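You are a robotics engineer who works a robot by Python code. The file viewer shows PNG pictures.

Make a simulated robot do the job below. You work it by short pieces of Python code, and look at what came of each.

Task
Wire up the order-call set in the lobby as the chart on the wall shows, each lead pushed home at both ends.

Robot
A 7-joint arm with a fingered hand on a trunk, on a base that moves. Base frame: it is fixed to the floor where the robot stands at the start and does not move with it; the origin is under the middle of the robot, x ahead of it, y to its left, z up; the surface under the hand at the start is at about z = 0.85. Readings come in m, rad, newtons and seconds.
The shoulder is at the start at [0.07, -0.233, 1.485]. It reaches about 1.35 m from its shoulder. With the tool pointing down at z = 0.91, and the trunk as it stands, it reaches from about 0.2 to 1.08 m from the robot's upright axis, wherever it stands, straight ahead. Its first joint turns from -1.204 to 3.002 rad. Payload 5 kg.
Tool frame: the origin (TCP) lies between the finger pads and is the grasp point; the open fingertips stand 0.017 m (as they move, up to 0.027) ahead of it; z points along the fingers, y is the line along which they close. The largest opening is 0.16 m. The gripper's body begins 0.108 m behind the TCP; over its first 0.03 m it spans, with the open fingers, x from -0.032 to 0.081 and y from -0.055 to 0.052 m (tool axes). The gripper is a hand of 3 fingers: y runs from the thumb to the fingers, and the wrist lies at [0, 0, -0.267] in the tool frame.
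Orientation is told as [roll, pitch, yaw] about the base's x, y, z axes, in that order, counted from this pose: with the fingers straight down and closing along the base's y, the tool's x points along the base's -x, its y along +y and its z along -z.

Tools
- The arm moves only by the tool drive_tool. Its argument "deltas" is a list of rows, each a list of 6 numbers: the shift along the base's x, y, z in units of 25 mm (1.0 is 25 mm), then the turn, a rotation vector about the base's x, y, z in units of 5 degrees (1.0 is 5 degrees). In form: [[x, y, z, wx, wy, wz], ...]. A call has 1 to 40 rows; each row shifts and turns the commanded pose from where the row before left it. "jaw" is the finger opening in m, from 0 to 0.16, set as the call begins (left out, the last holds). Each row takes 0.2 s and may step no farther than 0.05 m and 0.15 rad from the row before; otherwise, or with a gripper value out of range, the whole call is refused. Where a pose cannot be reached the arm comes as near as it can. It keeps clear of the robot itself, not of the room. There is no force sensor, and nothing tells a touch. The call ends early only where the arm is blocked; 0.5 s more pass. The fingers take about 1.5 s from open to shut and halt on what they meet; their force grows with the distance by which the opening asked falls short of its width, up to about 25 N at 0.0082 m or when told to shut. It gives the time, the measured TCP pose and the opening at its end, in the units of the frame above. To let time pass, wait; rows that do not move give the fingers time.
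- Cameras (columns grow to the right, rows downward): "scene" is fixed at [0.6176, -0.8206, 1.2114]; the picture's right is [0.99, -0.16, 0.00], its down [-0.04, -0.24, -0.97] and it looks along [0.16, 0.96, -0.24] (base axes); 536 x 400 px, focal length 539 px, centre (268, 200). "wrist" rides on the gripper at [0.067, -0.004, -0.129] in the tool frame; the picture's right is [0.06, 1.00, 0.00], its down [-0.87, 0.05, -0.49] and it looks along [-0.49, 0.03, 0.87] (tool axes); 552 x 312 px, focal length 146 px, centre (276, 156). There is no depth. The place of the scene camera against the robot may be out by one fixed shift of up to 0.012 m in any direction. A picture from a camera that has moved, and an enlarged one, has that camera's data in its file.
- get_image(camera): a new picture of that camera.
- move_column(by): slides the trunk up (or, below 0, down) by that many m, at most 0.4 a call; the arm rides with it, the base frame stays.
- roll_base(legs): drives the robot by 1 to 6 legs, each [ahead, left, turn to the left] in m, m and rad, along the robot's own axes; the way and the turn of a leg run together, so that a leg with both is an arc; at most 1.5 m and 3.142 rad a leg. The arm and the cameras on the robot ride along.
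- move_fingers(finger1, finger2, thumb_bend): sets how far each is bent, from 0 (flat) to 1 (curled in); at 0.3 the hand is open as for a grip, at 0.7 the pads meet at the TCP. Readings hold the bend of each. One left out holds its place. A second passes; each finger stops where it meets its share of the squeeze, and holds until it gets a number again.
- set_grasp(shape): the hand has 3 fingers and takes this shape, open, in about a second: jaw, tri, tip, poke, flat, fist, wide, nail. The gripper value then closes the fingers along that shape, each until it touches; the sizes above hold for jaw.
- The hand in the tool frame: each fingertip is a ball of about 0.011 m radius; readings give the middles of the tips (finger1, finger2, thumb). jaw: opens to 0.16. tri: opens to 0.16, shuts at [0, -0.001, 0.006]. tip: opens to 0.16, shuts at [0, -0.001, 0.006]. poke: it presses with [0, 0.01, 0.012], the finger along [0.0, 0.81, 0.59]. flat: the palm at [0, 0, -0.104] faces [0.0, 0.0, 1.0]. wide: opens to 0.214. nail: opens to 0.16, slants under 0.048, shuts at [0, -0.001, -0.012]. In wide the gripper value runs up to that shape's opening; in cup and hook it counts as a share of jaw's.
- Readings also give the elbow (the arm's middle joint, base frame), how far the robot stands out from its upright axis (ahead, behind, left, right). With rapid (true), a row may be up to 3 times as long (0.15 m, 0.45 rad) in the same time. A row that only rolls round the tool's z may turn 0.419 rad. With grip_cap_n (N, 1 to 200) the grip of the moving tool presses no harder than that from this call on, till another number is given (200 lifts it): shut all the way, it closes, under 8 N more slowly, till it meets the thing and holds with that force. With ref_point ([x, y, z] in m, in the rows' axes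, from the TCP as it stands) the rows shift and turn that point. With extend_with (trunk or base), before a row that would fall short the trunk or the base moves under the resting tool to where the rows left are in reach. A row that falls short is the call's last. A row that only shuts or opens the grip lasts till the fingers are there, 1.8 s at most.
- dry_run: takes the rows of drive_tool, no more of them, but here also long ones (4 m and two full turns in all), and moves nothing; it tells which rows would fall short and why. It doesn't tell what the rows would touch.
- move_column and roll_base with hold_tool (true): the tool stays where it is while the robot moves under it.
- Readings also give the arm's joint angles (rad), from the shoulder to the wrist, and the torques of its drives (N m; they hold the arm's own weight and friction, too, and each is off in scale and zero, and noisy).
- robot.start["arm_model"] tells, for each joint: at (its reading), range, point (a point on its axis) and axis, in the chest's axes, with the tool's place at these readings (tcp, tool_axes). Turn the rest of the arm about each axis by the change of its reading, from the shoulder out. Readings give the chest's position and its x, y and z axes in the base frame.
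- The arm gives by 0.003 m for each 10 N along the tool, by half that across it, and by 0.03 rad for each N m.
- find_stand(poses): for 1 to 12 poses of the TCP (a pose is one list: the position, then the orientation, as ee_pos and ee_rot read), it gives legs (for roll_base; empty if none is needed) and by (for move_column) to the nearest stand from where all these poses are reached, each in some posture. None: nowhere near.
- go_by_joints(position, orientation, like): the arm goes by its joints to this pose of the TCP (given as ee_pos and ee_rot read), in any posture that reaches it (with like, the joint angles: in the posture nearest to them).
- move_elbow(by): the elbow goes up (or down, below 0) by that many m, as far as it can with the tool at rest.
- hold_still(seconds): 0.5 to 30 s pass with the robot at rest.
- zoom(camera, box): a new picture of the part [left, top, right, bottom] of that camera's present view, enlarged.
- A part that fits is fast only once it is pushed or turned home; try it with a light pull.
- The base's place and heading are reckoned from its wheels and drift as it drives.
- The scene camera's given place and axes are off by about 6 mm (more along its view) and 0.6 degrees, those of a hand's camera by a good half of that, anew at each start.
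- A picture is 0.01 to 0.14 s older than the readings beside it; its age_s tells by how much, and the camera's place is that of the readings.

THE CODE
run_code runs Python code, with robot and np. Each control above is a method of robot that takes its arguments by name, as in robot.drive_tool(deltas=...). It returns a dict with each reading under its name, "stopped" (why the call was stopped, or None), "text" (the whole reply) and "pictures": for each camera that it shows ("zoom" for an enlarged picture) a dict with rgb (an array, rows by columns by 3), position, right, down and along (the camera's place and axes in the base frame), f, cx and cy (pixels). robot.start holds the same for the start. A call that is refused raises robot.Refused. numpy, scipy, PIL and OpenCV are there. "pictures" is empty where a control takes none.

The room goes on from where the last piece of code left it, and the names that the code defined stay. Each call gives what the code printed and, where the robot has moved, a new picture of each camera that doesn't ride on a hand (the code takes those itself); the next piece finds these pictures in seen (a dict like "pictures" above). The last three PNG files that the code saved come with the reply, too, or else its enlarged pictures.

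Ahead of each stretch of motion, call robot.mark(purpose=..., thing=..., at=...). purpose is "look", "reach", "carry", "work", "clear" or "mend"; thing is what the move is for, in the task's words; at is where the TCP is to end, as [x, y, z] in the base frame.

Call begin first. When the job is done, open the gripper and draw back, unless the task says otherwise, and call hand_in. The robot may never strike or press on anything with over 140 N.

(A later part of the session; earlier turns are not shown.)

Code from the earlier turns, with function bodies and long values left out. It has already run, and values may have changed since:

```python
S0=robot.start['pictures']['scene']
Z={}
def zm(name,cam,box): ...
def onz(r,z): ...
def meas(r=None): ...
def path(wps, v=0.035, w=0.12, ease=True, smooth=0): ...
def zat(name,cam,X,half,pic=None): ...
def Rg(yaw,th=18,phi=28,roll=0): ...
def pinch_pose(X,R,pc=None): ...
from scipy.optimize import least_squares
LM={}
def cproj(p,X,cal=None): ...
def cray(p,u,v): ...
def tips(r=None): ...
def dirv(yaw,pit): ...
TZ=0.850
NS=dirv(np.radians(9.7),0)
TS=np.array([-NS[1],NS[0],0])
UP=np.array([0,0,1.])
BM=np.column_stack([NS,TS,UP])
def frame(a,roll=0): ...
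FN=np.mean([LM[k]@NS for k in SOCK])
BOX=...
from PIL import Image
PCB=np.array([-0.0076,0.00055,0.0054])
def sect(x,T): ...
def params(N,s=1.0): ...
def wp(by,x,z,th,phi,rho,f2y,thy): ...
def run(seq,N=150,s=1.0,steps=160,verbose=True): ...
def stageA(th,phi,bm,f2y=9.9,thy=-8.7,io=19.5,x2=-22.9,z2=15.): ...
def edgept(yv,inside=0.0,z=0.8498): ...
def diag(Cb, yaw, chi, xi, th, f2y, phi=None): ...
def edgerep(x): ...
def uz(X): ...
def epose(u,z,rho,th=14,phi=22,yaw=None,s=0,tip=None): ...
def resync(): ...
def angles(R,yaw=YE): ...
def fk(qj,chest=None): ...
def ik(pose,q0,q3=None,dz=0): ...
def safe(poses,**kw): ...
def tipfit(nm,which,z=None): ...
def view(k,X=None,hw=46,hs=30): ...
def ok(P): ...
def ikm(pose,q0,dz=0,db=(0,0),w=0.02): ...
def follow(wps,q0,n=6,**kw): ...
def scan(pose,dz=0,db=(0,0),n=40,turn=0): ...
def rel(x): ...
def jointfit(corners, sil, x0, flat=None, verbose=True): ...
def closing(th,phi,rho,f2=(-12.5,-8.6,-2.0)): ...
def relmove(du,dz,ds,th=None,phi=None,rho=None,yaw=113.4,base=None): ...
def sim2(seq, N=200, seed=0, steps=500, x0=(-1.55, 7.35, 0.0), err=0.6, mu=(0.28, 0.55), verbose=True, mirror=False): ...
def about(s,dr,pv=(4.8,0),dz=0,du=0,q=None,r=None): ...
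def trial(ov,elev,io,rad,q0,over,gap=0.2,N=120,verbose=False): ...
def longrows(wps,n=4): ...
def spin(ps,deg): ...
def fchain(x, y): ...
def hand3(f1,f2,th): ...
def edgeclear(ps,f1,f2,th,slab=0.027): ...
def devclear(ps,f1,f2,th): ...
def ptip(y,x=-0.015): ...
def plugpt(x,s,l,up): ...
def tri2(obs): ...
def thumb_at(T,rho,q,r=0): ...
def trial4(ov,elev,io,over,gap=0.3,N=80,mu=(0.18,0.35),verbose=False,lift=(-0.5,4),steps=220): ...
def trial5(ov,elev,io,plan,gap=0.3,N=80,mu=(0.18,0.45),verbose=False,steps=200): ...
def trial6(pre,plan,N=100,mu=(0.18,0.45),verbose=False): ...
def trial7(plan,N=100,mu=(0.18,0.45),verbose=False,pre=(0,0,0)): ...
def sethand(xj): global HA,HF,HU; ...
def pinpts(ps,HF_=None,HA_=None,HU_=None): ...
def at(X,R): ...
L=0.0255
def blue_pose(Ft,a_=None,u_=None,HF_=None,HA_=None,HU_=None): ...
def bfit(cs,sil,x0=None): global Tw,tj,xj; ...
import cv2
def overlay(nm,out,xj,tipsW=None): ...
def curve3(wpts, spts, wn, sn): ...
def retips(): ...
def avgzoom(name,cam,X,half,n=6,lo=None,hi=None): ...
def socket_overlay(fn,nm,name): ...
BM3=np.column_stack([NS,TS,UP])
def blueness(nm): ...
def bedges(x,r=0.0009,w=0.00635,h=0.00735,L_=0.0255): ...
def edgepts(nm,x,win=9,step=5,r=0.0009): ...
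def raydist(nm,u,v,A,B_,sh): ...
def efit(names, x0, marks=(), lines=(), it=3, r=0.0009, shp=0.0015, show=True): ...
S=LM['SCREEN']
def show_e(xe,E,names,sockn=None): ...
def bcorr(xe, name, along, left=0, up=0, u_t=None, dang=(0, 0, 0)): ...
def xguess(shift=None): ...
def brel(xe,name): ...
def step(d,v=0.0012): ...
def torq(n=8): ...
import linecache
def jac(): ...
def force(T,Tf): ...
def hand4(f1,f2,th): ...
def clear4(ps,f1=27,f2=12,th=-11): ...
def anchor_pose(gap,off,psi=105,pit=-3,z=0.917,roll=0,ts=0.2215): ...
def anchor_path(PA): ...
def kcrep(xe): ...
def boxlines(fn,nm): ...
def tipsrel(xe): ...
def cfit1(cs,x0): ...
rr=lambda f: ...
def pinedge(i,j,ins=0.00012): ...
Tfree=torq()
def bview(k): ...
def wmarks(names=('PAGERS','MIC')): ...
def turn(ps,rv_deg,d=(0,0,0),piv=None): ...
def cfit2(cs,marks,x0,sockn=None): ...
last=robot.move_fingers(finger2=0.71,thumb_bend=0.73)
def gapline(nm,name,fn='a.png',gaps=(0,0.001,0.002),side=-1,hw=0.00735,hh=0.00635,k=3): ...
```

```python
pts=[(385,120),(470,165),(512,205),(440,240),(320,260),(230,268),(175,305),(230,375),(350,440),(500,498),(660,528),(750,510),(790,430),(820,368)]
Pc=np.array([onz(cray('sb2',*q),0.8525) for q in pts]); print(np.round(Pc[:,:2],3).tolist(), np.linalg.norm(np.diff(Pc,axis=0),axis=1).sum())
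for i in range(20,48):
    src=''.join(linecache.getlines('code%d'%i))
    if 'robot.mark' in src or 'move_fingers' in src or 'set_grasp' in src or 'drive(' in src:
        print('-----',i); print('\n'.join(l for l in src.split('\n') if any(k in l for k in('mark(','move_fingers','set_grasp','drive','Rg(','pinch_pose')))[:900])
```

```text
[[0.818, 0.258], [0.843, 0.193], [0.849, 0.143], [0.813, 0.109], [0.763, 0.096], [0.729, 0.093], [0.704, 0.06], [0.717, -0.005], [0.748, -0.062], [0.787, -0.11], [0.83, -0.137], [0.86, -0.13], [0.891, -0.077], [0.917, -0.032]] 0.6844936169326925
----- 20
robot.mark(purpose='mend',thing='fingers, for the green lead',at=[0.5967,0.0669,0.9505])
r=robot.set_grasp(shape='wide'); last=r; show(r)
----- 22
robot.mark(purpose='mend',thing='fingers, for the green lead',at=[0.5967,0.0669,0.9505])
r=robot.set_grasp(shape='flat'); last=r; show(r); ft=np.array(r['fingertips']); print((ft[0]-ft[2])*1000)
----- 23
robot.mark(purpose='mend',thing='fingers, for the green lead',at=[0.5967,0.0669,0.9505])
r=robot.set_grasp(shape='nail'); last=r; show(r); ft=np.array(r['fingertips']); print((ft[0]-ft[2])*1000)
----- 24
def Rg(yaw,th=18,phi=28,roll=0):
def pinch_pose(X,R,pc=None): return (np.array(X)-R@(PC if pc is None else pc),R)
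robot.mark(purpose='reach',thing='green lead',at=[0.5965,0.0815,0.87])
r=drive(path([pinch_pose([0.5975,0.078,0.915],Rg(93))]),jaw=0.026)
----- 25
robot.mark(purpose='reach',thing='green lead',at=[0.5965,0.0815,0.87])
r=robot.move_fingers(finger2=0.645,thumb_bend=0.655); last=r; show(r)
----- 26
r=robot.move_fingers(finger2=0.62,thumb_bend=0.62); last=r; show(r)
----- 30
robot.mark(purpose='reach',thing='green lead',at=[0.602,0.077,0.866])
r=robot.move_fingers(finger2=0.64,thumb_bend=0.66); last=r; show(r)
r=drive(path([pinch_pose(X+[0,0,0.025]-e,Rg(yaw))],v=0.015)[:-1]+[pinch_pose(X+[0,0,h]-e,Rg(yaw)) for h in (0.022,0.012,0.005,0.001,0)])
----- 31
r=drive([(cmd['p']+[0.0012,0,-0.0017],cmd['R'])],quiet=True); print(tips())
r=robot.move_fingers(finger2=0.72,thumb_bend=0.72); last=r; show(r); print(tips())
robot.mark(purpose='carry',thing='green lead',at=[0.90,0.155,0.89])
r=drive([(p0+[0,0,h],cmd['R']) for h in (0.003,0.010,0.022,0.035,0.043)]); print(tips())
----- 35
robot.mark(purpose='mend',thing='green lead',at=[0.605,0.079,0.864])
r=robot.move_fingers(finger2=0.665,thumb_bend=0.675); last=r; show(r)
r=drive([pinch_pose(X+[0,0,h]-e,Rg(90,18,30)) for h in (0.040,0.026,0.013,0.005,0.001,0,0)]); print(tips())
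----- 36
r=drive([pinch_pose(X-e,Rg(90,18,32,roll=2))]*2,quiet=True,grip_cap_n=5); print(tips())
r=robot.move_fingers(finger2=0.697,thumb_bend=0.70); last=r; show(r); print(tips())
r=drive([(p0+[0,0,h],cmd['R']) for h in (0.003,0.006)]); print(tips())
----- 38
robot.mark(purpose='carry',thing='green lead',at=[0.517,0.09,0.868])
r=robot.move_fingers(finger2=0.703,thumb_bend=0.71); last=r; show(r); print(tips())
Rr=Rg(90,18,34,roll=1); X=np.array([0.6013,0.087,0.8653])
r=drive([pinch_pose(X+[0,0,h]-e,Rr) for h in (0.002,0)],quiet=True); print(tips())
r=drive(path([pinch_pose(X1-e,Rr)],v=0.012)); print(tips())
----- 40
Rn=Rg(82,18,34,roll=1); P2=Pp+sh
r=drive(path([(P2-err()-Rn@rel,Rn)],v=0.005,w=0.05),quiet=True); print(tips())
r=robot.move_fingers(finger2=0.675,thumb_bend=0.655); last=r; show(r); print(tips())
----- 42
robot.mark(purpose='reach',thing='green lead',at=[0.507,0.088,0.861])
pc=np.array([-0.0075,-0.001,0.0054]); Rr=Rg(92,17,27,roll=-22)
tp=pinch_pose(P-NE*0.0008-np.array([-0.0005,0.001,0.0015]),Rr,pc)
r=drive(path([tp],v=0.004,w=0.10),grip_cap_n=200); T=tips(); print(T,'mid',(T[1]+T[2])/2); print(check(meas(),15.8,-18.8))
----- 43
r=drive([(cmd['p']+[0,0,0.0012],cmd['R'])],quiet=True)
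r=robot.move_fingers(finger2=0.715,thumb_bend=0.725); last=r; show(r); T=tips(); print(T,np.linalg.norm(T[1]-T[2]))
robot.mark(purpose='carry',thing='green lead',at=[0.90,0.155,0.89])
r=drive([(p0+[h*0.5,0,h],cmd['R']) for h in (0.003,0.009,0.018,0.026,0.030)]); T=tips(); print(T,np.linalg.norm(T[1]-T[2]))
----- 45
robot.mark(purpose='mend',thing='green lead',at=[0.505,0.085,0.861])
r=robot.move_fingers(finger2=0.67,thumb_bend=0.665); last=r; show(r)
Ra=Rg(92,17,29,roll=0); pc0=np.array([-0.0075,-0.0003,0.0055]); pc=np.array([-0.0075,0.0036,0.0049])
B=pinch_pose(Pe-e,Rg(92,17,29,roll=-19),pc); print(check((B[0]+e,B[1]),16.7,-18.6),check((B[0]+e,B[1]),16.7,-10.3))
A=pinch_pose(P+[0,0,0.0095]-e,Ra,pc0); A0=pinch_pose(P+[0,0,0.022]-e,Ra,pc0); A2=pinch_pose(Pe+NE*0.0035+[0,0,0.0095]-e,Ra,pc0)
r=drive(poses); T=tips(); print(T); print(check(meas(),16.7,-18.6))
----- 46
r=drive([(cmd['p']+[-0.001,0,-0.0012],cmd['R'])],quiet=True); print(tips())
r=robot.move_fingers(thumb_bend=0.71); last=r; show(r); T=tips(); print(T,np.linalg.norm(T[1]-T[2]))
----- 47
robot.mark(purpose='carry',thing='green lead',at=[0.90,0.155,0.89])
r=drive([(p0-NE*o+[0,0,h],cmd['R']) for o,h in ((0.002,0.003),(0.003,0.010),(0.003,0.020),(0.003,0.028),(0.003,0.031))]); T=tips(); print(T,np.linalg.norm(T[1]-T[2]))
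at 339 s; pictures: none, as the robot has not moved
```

```python
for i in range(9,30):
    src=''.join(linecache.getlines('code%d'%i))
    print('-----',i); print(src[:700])
print({k:robot.start[k] for k in robot.start if k in('shape','bend','fingertips','finger_gap')})
print([k for k in Z if not k[1:].isalpha() or len(k)>2])
```

```text
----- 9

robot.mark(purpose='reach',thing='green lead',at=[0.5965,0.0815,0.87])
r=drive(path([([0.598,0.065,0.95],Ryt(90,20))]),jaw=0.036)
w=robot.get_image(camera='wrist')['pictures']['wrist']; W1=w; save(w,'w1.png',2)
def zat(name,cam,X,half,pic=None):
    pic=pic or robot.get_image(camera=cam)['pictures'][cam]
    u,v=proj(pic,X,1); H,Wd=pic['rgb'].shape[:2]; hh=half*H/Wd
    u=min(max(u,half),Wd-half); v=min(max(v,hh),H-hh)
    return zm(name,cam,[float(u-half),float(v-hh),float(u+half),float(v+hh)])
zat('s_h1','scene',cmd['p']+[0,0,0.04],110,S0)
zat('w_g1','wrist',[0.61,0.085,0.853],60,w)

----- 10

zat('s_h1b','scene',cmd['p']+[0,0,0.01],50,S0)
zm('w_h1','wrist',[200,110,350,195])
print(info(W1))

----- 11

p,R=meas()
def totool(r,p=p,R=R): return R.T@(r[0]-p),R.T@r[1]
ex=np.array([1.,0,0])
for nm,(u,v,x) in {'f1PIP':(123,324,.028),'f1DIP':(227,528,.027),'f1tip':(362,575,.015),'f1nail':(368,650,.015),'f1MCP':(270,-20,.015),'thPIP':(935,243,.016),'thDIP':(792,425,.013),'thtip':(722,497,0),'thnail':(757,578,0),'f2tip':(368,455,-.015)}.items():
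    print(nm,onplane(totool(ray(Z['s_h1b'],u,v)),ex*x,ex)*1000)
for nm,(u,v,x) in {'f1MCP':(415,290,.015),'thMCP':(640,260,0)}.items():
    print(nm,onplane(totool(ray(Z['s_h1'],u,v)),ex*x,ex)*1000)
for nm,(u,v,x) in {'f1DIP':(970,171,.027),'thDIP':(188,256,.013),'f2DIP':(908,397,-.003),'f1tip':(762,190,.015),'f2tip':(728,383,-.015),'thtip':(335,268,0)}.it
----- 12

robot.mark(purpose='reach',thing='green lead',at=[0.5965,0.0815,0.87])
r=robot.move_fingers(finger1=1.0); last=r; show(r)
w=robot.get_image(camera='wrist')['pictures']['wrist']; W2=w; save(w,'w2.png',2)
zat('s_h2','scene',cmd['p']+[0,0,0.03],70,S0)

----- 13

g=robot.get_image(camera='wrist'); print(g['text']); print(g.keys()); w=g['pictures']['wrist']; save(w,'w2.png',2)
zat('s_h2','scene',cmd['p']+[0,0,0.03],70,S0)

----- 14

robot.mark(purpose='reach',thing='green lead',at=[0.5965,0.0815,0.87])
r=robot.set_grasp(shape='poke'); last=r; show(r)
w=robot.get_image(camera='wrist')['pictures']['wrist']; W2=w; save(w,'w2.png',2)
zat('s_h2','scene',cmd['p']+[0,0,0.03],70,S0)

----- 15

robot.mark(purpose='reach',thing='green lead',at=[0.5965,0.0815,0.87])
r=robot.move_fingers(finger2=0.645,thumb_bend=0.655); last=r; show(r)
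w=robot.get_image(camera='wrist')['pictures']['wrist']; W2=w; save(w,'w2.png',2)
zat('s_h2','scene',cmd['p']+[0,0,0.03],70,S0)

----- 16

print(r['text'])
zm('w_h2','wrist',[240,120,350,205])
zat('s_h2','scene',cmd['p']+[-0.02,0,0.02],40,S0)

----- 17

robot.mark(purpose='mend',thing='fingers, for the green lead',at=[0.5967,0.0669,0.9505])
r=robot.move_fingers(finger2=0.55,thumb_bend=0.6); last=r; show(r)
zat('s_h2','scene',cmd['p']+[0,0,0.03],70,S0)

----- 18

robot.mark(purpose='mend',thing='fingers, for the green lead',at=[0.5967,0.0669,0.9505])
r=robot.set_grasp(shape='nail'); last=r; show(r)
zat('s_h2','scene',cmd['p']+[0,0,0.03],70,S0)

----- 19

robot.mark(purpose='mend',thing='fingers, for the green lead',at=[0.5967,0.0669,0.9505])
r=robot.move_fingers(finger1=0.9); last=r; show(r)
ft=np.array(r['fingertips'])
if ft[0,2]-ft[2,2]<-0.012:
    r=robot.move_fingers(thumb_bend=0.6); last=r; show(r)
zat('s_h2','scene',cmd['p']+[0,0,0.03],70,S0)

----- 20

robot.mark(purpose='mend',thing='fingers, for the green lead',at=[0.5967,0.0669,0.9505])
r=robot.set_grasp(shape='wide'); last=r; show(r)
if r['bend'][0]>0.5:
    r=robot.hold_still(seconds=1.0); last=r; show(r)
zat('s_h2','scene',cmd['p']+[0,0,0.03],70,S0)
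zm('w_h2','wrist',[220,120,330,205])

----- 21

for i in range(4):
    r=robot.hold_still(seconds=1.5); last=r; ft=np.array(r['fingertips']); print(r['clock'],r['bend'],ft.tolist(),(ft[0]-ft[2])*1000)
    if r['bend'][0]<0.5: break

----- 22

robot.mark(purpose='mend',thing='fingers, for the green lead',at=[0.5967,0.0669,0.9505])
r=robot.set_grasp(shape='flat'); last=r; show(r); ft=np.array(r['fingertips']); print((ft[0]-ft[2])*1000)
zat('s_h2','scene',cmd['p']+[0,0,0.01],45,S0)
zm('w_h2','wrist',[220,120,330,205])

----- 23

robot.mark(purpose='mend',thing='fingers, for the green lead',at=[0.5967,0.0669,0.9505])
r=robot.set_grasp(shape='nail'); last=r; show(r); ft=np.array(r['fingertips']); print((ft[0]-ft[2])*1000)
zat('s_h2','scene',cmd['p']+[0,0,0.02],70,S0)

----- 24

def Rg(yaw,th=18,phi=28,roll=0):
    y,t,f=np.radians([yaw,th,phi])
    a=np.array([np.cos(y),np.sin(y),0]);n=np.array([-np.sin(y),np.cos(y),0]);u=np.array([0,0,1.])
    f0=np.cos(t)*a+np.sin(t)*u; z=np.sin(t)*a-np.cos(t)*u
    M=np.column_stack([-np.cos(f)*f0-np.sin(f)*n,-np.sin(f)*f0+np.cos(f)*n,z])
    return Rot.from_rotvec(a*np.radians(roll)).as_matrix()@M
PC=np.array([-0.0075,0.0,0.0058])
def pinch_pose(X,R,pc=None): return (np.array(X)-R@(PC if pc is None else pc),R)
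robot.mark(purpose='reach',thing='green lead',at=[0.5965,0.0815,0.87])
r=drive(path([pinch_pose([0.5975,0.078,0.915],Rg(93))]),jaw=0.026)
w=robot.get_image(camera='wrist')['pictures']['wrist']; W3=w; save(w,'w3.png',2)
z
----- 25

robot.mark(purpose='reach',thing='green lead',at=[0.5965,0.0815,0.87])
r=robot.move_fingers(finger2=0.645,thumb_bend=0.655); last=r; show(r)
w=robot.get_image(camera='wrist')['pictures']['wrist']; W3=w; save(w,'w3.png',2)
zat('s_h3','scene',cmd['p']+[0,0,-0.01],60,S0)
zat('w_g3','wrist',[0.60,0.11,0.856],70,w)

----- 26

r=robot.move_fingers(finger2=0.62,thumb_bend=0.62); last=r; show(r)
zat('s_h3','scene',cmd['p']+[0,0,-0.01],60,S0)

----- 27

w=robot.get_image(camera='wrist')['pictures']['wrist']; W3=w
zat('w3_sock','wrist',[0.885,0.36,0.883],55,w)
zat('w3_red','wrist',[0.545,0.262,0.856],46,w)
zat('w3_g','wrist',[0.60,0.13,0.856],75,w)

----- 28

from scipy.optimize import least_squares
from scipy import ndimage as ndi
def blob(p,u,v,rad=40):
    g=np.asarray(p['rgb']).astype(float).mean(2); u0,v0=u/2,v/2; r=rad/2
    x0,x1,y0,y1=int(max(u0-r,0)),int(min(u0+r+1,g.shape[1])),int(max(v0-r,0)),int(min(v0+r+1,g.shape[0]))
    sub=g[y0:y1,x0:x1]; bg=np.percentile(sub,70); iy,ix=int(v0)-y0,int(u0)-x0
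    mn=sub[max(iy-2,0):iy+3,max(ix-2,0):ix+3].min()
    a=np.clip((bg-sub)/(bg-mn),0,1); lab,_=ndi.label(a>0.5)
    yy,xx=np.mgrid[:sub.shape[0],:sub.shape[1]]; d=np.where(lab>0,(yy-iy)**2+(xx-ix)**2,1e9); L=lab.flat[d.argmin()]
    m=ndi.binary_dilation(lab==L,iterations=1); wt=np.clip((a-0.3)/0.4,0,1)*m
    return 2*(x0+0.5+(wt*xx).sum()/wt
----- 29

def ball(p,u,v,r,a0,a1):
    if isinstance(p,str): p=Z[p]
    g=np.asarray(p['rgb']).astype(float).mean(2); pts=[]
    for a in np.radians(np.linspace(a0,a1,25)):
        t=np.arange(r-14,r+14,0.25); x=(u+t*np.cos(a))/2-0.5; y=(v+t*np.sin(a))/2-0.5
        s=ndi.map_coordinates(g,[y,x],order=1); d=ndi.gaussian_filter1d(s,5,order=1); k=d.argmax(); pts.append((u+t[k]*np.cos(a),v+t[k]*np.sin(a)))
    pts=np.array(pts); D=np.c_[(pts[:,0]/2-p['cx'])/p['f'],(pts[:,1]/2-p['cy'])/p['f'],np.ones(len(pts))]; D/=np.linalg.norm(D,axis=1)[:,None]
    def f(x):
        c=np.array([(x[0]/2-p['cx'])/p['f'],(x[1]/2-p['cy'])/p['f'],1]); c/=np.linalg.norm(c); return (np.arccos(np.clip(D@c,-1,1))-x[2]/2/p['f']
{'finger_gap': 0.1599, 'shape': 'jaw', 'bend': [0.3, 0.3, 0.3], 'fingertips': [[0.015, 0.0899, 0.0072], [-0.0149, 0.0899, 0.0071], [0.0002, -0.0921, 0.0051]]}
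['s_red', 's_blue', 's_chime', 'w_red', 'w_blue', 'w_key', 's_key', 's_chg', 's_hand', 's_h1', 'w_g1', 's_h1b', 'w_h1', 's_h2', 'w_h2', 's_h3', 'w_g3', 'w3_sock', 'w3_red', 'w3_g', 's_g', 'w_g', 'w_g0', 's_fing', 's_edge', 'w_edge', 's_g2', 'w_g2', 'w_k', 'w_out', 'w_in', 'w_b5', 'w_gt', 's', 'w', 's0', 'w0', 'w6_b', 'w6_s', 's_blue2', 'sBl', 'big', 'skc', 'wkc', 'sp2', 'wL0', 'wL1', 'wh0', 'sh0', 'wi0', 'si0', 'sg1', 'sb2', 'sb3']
at 339 s; pictures: none, as the robot has not moved
```

```python
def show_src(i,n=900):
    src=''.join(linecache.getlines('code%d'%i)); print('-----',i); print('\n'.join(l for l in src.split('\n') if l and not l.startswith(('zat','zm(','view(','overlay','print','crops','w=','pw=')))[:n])
ids=[i for i in range(73,231) if 'robot.mark' in ''.join(linecache.getlines('code%d'%i)) or 'move_fingers(' in ''.join(linecache.getlines('code%d'%i))]
print(ids)
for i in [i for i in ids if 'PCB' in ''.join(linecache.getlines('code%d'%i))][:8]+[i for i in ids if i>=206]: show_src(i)
```

```text
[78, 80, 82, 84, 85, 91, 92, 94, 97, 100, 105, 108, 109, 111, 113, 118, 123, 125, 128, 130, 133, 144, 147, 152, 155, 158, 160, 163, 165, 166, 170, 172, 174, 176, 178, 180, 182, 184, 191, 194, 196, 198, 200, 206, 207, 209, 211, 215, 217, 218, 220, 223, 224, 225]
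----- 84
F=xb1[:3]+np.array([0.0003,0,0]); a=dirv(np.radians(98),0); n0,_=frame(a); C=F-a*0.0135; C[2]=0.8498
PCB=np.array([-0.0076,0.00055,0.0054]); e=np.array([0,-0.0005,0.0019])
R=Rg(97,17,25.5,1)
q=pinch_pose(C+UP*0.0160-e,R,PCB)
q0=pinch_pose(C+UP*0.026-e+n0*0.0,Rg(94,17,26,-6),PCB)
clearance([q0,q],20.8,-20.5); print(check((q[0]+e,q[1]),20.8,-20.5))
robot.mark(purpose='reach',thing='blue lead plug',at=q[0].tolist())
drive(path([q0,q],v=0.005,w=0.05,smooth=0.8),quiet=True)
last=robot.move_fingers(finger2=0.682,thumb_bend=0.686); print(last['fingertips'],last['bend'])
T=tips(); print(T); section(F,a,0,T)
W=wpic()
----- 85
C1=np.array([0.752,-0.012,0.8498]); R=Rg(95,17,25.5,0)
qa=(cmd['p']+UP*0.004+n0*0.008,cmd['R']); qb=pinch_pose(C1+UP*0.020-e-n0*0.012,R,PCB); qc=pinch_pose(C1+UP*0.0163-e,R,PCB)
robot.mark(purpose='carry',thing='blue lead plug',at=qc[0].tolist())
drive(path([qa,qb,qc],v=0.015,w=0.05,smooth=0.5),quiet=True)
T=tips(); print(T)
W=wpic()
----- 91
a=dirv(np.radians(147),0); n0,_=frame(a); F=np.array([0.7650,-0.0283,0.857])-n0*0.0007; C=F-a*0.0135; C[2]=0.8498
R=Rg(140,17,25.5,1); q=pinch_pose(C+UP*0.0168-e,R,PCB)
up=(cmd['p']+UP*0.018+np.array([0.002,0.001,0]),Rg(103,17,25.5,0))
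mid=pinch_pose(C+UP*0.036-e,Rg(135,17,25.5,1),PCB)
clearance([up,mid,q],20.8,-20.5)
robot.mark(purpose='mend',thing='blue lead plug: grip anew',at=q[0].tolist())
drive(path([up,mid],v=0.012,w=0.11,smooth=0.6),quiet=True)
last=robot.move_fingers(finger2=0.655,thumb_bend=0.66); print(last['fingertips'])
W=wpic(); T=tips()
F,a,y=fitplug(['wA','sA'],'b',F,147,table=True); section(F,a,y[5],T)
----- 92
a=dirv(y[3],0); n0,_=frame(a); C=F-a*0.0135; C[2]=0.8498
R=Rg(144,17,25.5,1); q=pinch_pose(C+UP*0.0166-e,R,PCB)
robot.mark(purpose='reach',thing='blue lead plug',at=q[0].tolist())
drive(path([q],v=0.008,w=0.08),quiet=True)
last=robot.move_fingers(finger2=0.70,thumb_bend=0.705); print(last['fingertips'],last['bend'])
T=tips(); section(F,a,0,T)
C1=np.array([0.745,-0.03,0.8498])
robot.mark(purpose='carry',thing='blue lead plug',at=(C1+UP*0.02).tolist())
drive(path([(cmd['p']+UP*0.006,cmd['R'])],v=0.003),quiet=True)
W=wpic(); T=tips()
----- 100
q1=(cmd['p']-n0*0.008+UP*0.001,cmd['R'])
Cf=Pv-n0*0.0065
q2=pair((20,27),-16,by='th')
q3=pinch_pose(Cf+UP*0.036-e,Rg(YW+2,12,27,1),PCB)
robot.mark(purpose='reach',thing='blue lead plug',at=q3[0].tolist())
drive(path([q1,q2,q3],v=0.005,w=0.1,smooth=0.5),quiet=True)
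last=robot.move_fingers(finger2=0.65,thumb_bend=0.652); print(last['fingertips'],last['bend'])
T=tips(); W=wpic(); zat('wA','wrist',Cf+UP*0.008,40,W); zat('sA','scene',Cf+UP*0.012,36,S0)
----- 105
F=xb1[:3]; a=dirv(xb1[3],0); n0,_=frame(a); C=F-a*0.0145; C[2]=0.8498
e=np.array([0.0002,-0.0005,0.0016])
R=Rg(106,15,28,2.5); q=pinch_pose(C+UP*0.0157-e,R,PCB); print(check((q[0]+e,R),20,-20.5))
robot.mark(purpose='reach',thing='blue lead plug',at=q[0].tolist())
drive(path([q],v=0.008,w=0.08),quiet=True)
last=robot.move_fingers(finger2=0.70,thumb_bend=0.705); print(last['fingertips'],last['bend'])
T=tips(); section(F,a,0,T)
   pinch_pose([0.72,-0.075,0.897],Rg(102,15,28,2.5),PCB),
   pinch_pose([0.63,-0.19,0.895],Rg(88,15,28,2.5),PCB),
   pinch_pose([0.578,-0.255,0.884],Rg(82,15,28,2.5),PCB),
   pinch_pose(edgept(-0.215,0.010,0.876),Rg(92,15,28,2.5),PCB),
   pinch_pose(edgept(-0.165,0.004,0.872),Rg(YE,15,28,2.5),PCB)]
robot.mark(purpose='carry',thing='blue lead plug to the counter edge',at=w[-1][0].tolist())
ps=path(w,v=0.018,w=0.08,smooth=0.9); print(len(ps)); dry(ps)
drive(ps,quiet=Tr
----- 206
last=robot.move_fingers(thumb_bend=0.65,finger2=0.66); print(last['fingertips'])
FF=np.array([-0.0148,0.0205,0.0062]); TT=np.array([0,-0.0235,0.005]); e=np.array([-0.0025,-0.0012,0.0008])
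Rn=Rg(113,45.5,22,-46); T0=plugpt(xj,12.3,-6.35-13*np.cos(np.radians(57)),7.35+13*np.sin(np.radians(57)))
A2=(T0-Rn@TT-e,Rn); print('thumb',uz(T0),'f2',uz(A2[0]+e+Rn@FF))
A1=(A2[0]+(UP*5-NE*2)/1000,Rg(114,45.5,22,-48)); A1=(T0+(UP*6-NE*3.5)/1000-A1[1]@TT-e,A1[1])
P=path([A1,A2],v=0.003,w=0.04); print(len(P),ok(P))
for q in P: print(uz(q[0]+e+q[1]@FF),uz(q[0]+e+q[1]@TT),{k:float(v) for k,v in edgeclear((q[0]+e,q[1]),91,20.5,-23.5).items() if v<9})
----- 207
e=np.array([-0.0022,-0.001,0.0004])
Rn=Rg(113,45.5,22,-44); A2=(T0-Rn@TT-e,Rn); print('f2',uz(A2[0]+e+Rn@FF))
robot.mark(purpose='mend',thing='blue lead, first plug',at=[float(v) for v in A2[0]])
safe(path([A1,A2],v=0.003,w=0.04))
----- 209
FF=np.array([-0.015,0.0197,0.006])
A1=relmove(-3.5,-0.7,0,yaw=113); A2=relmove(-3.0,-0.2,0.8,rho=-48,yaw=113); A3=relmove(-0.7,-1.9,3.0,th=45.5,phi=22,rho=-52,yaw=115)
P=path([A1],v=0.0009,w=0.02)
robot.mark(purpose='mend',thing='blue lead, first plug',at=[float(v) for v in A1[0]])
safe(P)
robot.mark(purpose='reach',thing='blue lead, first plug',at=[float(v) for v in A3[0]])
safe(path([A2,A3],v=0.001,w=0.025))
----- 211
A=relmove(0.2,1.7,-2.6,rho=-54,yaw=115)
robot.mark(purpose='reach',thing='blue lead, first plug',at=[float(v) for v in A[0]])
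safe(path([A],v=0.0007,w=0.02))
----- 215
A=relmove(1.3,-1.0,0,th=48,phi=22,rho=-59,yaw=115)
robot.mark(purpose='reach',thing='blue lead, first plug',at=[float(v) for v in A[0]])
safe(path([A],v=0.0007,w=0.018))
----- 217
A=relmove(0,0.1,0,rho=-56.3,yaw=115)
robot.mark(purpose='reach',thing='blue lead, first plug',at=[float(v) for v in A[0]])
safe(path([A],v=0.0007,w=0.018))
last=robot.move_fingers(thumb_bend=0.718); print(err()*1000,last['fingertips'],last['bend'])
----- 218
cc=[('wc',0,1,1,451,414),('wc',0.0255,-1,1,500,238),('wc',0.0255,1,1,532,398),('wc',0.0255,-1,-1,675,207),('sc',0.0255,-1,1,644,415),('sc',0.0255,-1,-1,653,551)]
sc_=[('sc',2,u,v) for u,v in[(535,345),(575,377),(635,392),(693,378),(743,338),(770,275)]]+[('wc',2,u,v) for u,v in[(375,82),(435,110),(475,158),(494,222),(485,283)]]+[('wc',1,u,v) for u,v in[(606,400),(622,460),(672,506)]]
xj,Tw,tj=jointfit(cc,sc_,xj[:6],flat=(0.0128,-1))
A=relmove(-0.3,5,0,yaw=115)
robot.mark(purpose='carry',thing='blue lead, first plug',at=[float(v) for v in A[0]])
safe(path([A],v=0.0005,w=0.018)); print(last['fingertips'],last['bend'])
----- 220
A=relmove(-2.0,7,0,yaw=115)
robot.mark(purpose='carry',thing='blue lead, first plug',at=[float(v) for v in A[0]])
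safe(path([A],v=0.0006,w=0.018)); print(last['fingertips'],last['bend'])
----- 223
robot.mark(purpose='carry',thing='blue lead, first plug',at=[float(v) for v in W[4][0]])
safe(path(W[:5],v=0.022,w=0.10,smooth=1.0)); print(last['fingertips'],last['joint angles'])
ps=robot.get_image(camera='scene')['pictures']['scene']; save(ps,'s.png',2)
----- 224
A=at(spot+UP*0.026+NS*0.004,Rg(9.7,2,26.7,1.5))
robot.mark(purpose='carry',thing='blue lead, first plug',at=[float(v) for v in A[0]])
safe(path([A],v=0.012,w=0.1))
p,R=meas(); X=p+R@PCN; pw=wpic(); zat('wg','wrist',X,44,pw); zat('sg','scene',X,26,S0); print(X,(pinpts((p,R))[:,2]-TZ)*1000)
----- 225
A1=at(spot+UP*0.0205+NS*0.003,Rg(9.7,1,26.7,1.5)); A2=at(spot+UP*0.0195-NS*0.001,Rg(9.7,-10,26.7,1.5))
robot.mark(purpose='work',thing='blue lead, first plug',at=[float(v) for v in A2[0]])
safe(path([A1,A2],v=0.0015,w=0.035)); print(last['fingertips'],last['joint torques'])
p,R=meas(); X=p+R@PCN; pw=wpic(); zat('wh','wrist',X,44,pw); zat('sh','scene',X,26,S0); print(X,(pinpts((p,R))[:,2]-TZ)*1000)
at 339 s; pictures: none, as the robot has not moved
```

```python
view('j',S-NS*0.06,hw=80,hs=40)
```

```text
f2 [384.4  35.9 395.6] th [399.8  35.6 352.6] [  9.4158 -52.7806 -22.4748] [ 1.37  0.01 -1.84  1.27 -0.91 -0.38  0.34]
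at 339 s; pictures: wj.png, sj.png
```

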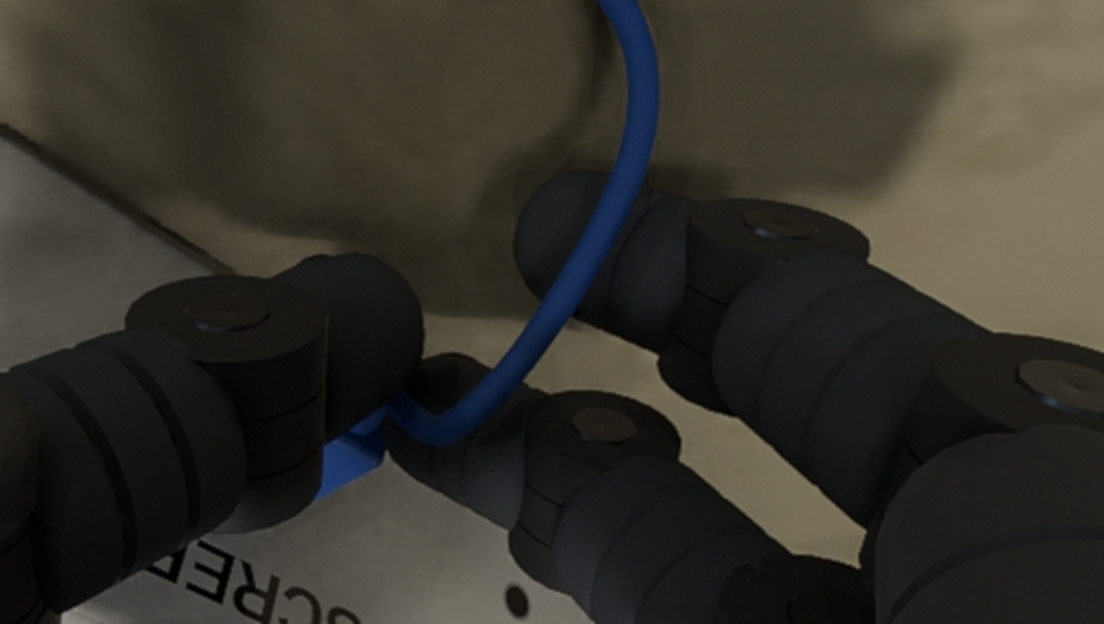

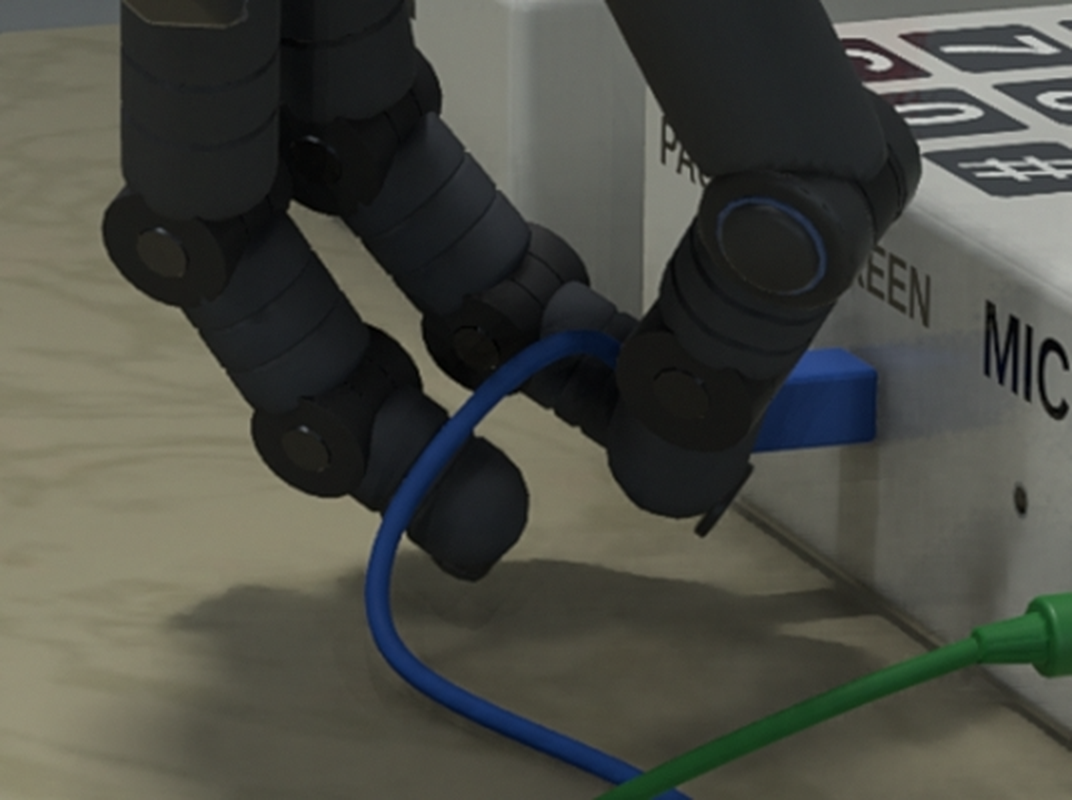

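```python
def tablefit(cs,F0,yaw0,marks=()):
    def full(y): return np.r_[y[0],y[1],0.8498+0.00735+y[3],y[2],0,0,y[4:7]]
    def res(y):
        x=full(y); a=dirv(x[3],0); n,u=frame(a,0); o=[]
        for nm,s,i,j,uu,vv in cs: o+=list((cproj(Z[nm],x[:3]-a*s+n*i*0.00605+u*j*0.00705-(x[6:9] if nm[0]=='w' else 0))-[uu,vv])/3)
        return np.r_[o,y[3]/0.0004,y[4:7]/0.0015]
    s=least_squares(res,np.r_[F0[:2],np.radians(yaw0),0,0,0,0],x_scale=[1e-3,1e-3,0.02]+[1e-3]*4); x=full(s.x)
    print('front',np.round(x[:3],4),'yaw %.1f'%np.degrees(x[3]),'shift',np.round(x[6:9]*1000,1),'rms %.2f'%np.sqrt(np.mean(s.fun**2))); return x
cs=[('sb3',L,1,1,432,405),('sb3',L,-1,1,603,390),('sb3',0,1,1,305,267),('sb3',0,-1,1,462,252),('sb3',0,1,-1,293,455),('sb3',L,1,-1,425,590)]
xb2=tablefit(cs,[0.915,-0.01],92); ab=dirv(xb2[3],0)
for s_ in(-0.0125,0,0.0255,0.0355): print(s_,np.round(((xb2[:3]-ab*s_)@BM3-[FN,0,0])*1000,1))
def hand5(f2,th):
    nm,P,rad=hand4(27,f2,th); k=[i for i,n_ in enumerate(nm) if not n_.startswith('f1')]; return [nm[i] for i in k],P[k],rad[k]
def clear5(ps,f2=12,th=-11,lim=0.010):
    nm,P,rad=hand5(f2,th); Qw=ps[0]+P@ps[1].T; Q=Qw@BM; best={}
    for k,(lo,hi) in BOX.items():
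        dd=np.linalg.norm(np.maximum(np.maximum(np.array(lo)-Q,Q-np.array(hi)),0),axis=1)-rad
        for g in set(nm):
            m=min(d for d,n_ in zip(dd,nm) if n_==g)
            if m<lim: best[k+':'+g]=round(float(m*1000),1)
    dd=Qw[:,2]-TZ-rad; j=dd.argmin(); best['top']=(round(float(dd[j]*1000),1),nm[j]); return best
Cb=xb2[:3]-ab*0.015
for th_ in(22,28,34):
    Rk=Rg(6,th_,36,0); X=NS*(FN-0.018)+TS*(Cb@TS)+UP*(0.85+0.016); print(th_,clear5(pinch_pose(X,Rk,PCB),11,-10.5),ok(longrows([step((-60,0,80)),pinch_pose(X,Rk,PCB)])))
```

```text
front [ 0.9142 -0.0079  0.857 ] yaw 92.0 shift [0. 0. 0.] rms 0.89
-0.0125 [ -33.6 -149.4  857. ]
0 [ -35.2 -161.8  857. ]
0.0255 [ -38.6 -187.1  857. ]
0.0355 [ -40. -197.  857.]
22 {'screen:th1': 7.1, 'screen:thN': 4.8, 'screen:f2N': 5.7, 'screen:thK2': 0.0, 'screen:f2a': 6.6, 'screen:thK1': 3.9, 'screen:th2': 4.1, 'screen:th3': 1.8, 'top': (0.0, 'f2N')} OK
28 {'screen:th1': 7.1, 'screen:thN': 3.9, 'screen:f2N': 4.5, 'screen:thK2': 4.1, 'screen:f2a': 6.5, 'screen:thK1': 6.3, 'screen:th3': 8.5, 'top': (0.3, 'f2N')} OK
34 {'screen:th1': 7.2, 'screen:thN': 3.2, 'screen:f2N': 3.5, 'screen:f2a': 6.5, 'screen:thK1': 8.9, 'top': (0.7, 'f2N')} OK
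at 339 s; pictures: scene
```

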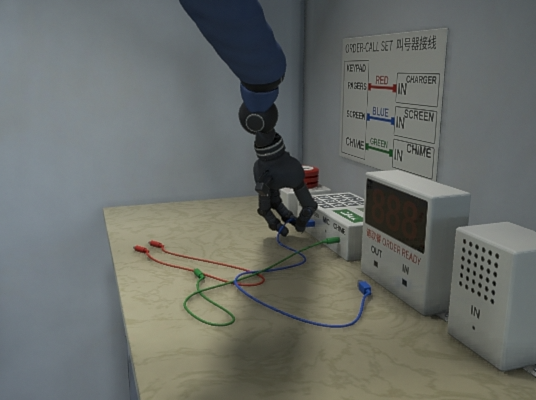

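```python
W=[step((-5,2,7)),step((-11,7,20)),step((-24,12,48)),step((-45,0,85))]
robot.mark(purpose='clear',thing='blue lead plug in keypad SCREEN',at=[float(v) for v in W[-1][0]])
last=robot.move_fingers(finger1=0.575,finger2=0.615,thumb_bend=0.655); print(np.round(np.array(last['fingertips'])*1000,1).tolist())
t=np.array(last['fingertips'])*1000; print(clear4(meas(),t[0,1],t[1,1],t[2,1]))
Wn=(W[-1][0]-TS*0.10-NS*0.03+UP*0.01,Rg(9.7,24,36,2))
r=safe(path(W+[Wn],v=0.018,w=0.08,smooth=0.7))
view('k',S-NS*0.04,hw=80,hs=50)
```

```text
[[14.9, 36.5, 7.2], [-15.2, 28.9, 6.6], [-0.6, -22.4, 5.0]]
{'top': (6.1, 'f1N')}
err mm [-0.1 -0.4 -1.1] deg [-0.02 -0.29  0.24]
f2 [310.  127.5 294.8] th [322.  132.4 250.9] [  1.9268 -54.4268 -24.2792] [ 1.49  0.17 -1.81  1.64 -1.17 -0.5   0.63]
at 344 s; pictures: scene, wk.png, sk.png
```

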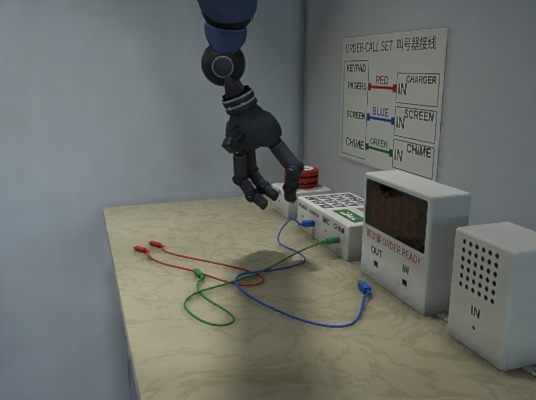

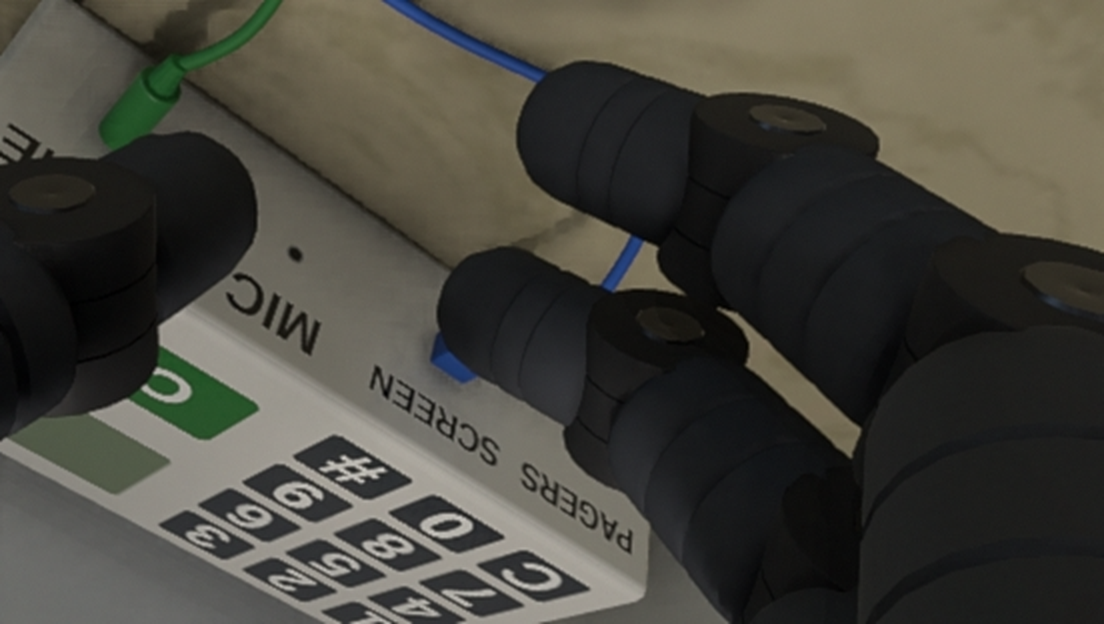

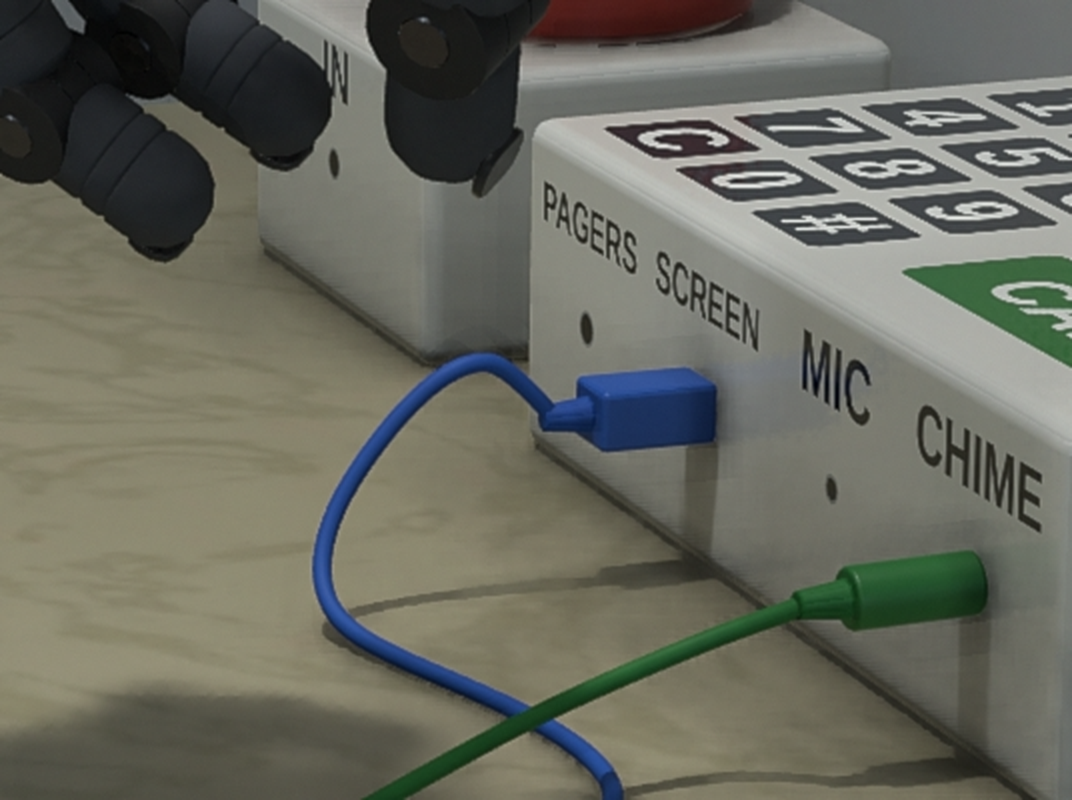

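```python
robot.mark(purpose='reach',thing='blue lead, second plug',at=[0.935,-0.02,0.872])
last=robot.set_grasp(shape='nail'); print(last['stopped'],np.round(np.array(last['fingertips'])*1000,1).tolist(),last['bend'],last['finger_gap'])
retips(); p,R=meas(); zat('sa','scene',p+UP*0.03,70,S0)
```

```text
None [[14.3, 87.9, 6.5], [-14.9, 88.8, 7.6], [0.2, -91.0, 4.6]] [0.31, 0.31, 0.32] 0.1586
tips [[15.1, 87.8, 7.6], [-15.0, 87.8, 7.7], [-0.1, -91.3, 5.0]]
at 345 s; pictures: scene, sa.png
```

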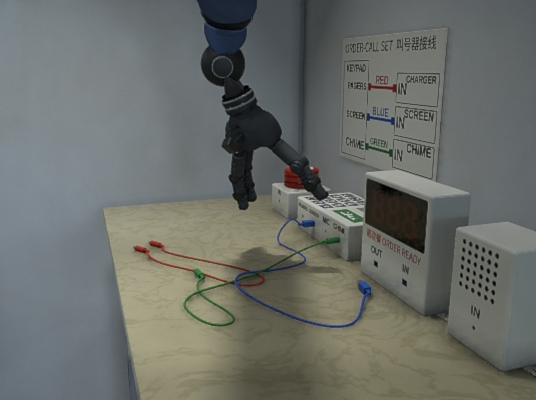

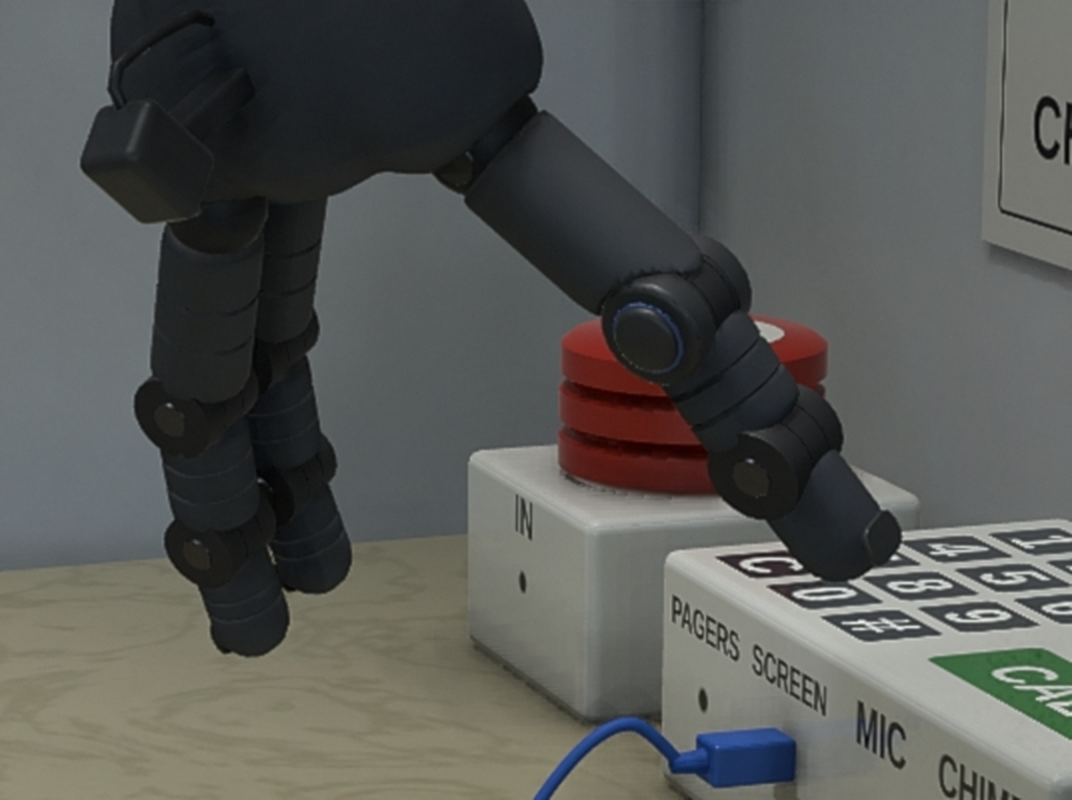

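```python
Cb=xb2[:3]-ab*0.012; Rk=Rg(5,30,35,0)
XH=NS*(FN-0.030)+TS*(Cb@TS)+UP*(0.85+0.050)
W=[pinch_pose(XH-NS*0.075+TS*0.09+UP*0.055,Rg(8,27,35,1),PCB),pinch_pose(XH-NS*0.035+TS*0.005+UP*0.02,Rk,PCB),pinch_pose(XH,Rk,PCB)]
PP=path(W,v=0.02,w=0.08,smooth=1); print(len(PP),[clear5(q,30,-max(30,92-12*i)) for i,q in enumerate(PP)][::2])
robot.mark(purpose='reach',thing='blue lead, second plug',at=[float(v) for v in W[-1][0]])
r=safe(PP,jaw=0.026); print(np.round(np.array(last['fingertips'])*1000,1).tolist(),last['bend'])
zat('sa','scene',XH+UP*0.02,60,S0)
last=robot.move_fingers(finger2=0.66,thumb_bend=0.675); print(np.round(np.array(last['fingertips'])*1000,1).tolist(),last['bend'])
retips(); view('b',Cb+UP*0.02,hw=70,hs=50)
```

```text
15 [{'top': (108.6, 'f2N')}, {'top': (101.0, 'f2N')}, {'top': (91.8, 'f2N')}, {'top': (81.6, 'f2N')}, {'top': (68.1, 'f2N')}, {'top': (54.2, 'f2N')}, {'top': (37.6, 'f2N')}, {'screen:thN': 7.9, 'top': (28.1, 'f2N')}]
err mm [-0.5 -1.7  0.3] deg [-0.04 -0.12  0.17]
[[14.5, 24.1, -12.2], [-14.9, 24.2, -11.7], [0.2, -25.5, -13.0]] [0.69, 0.69, 0.54]
[[14.5, 24.1, -12.2], [-15.7, 7.5, -4.9], [0.1, -7.8, -5.6]] [0.69, 0.73, 0.68]
tips [[15.1, 23.8, -11.6], [-15.0, 7.7, -3.7], [0.1, -8.2, -4.7]]
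f2 [394.5  47.7  97.4] th [401.3  54.8  52.8] [ -2.2039 -58.9344 -30.0233] [ 1.43  0.39 -1.9   1.54 -0.88 -0.57  0.34]
at 349 s; pictures: scene, sa.png, wb.png, sb.png
```

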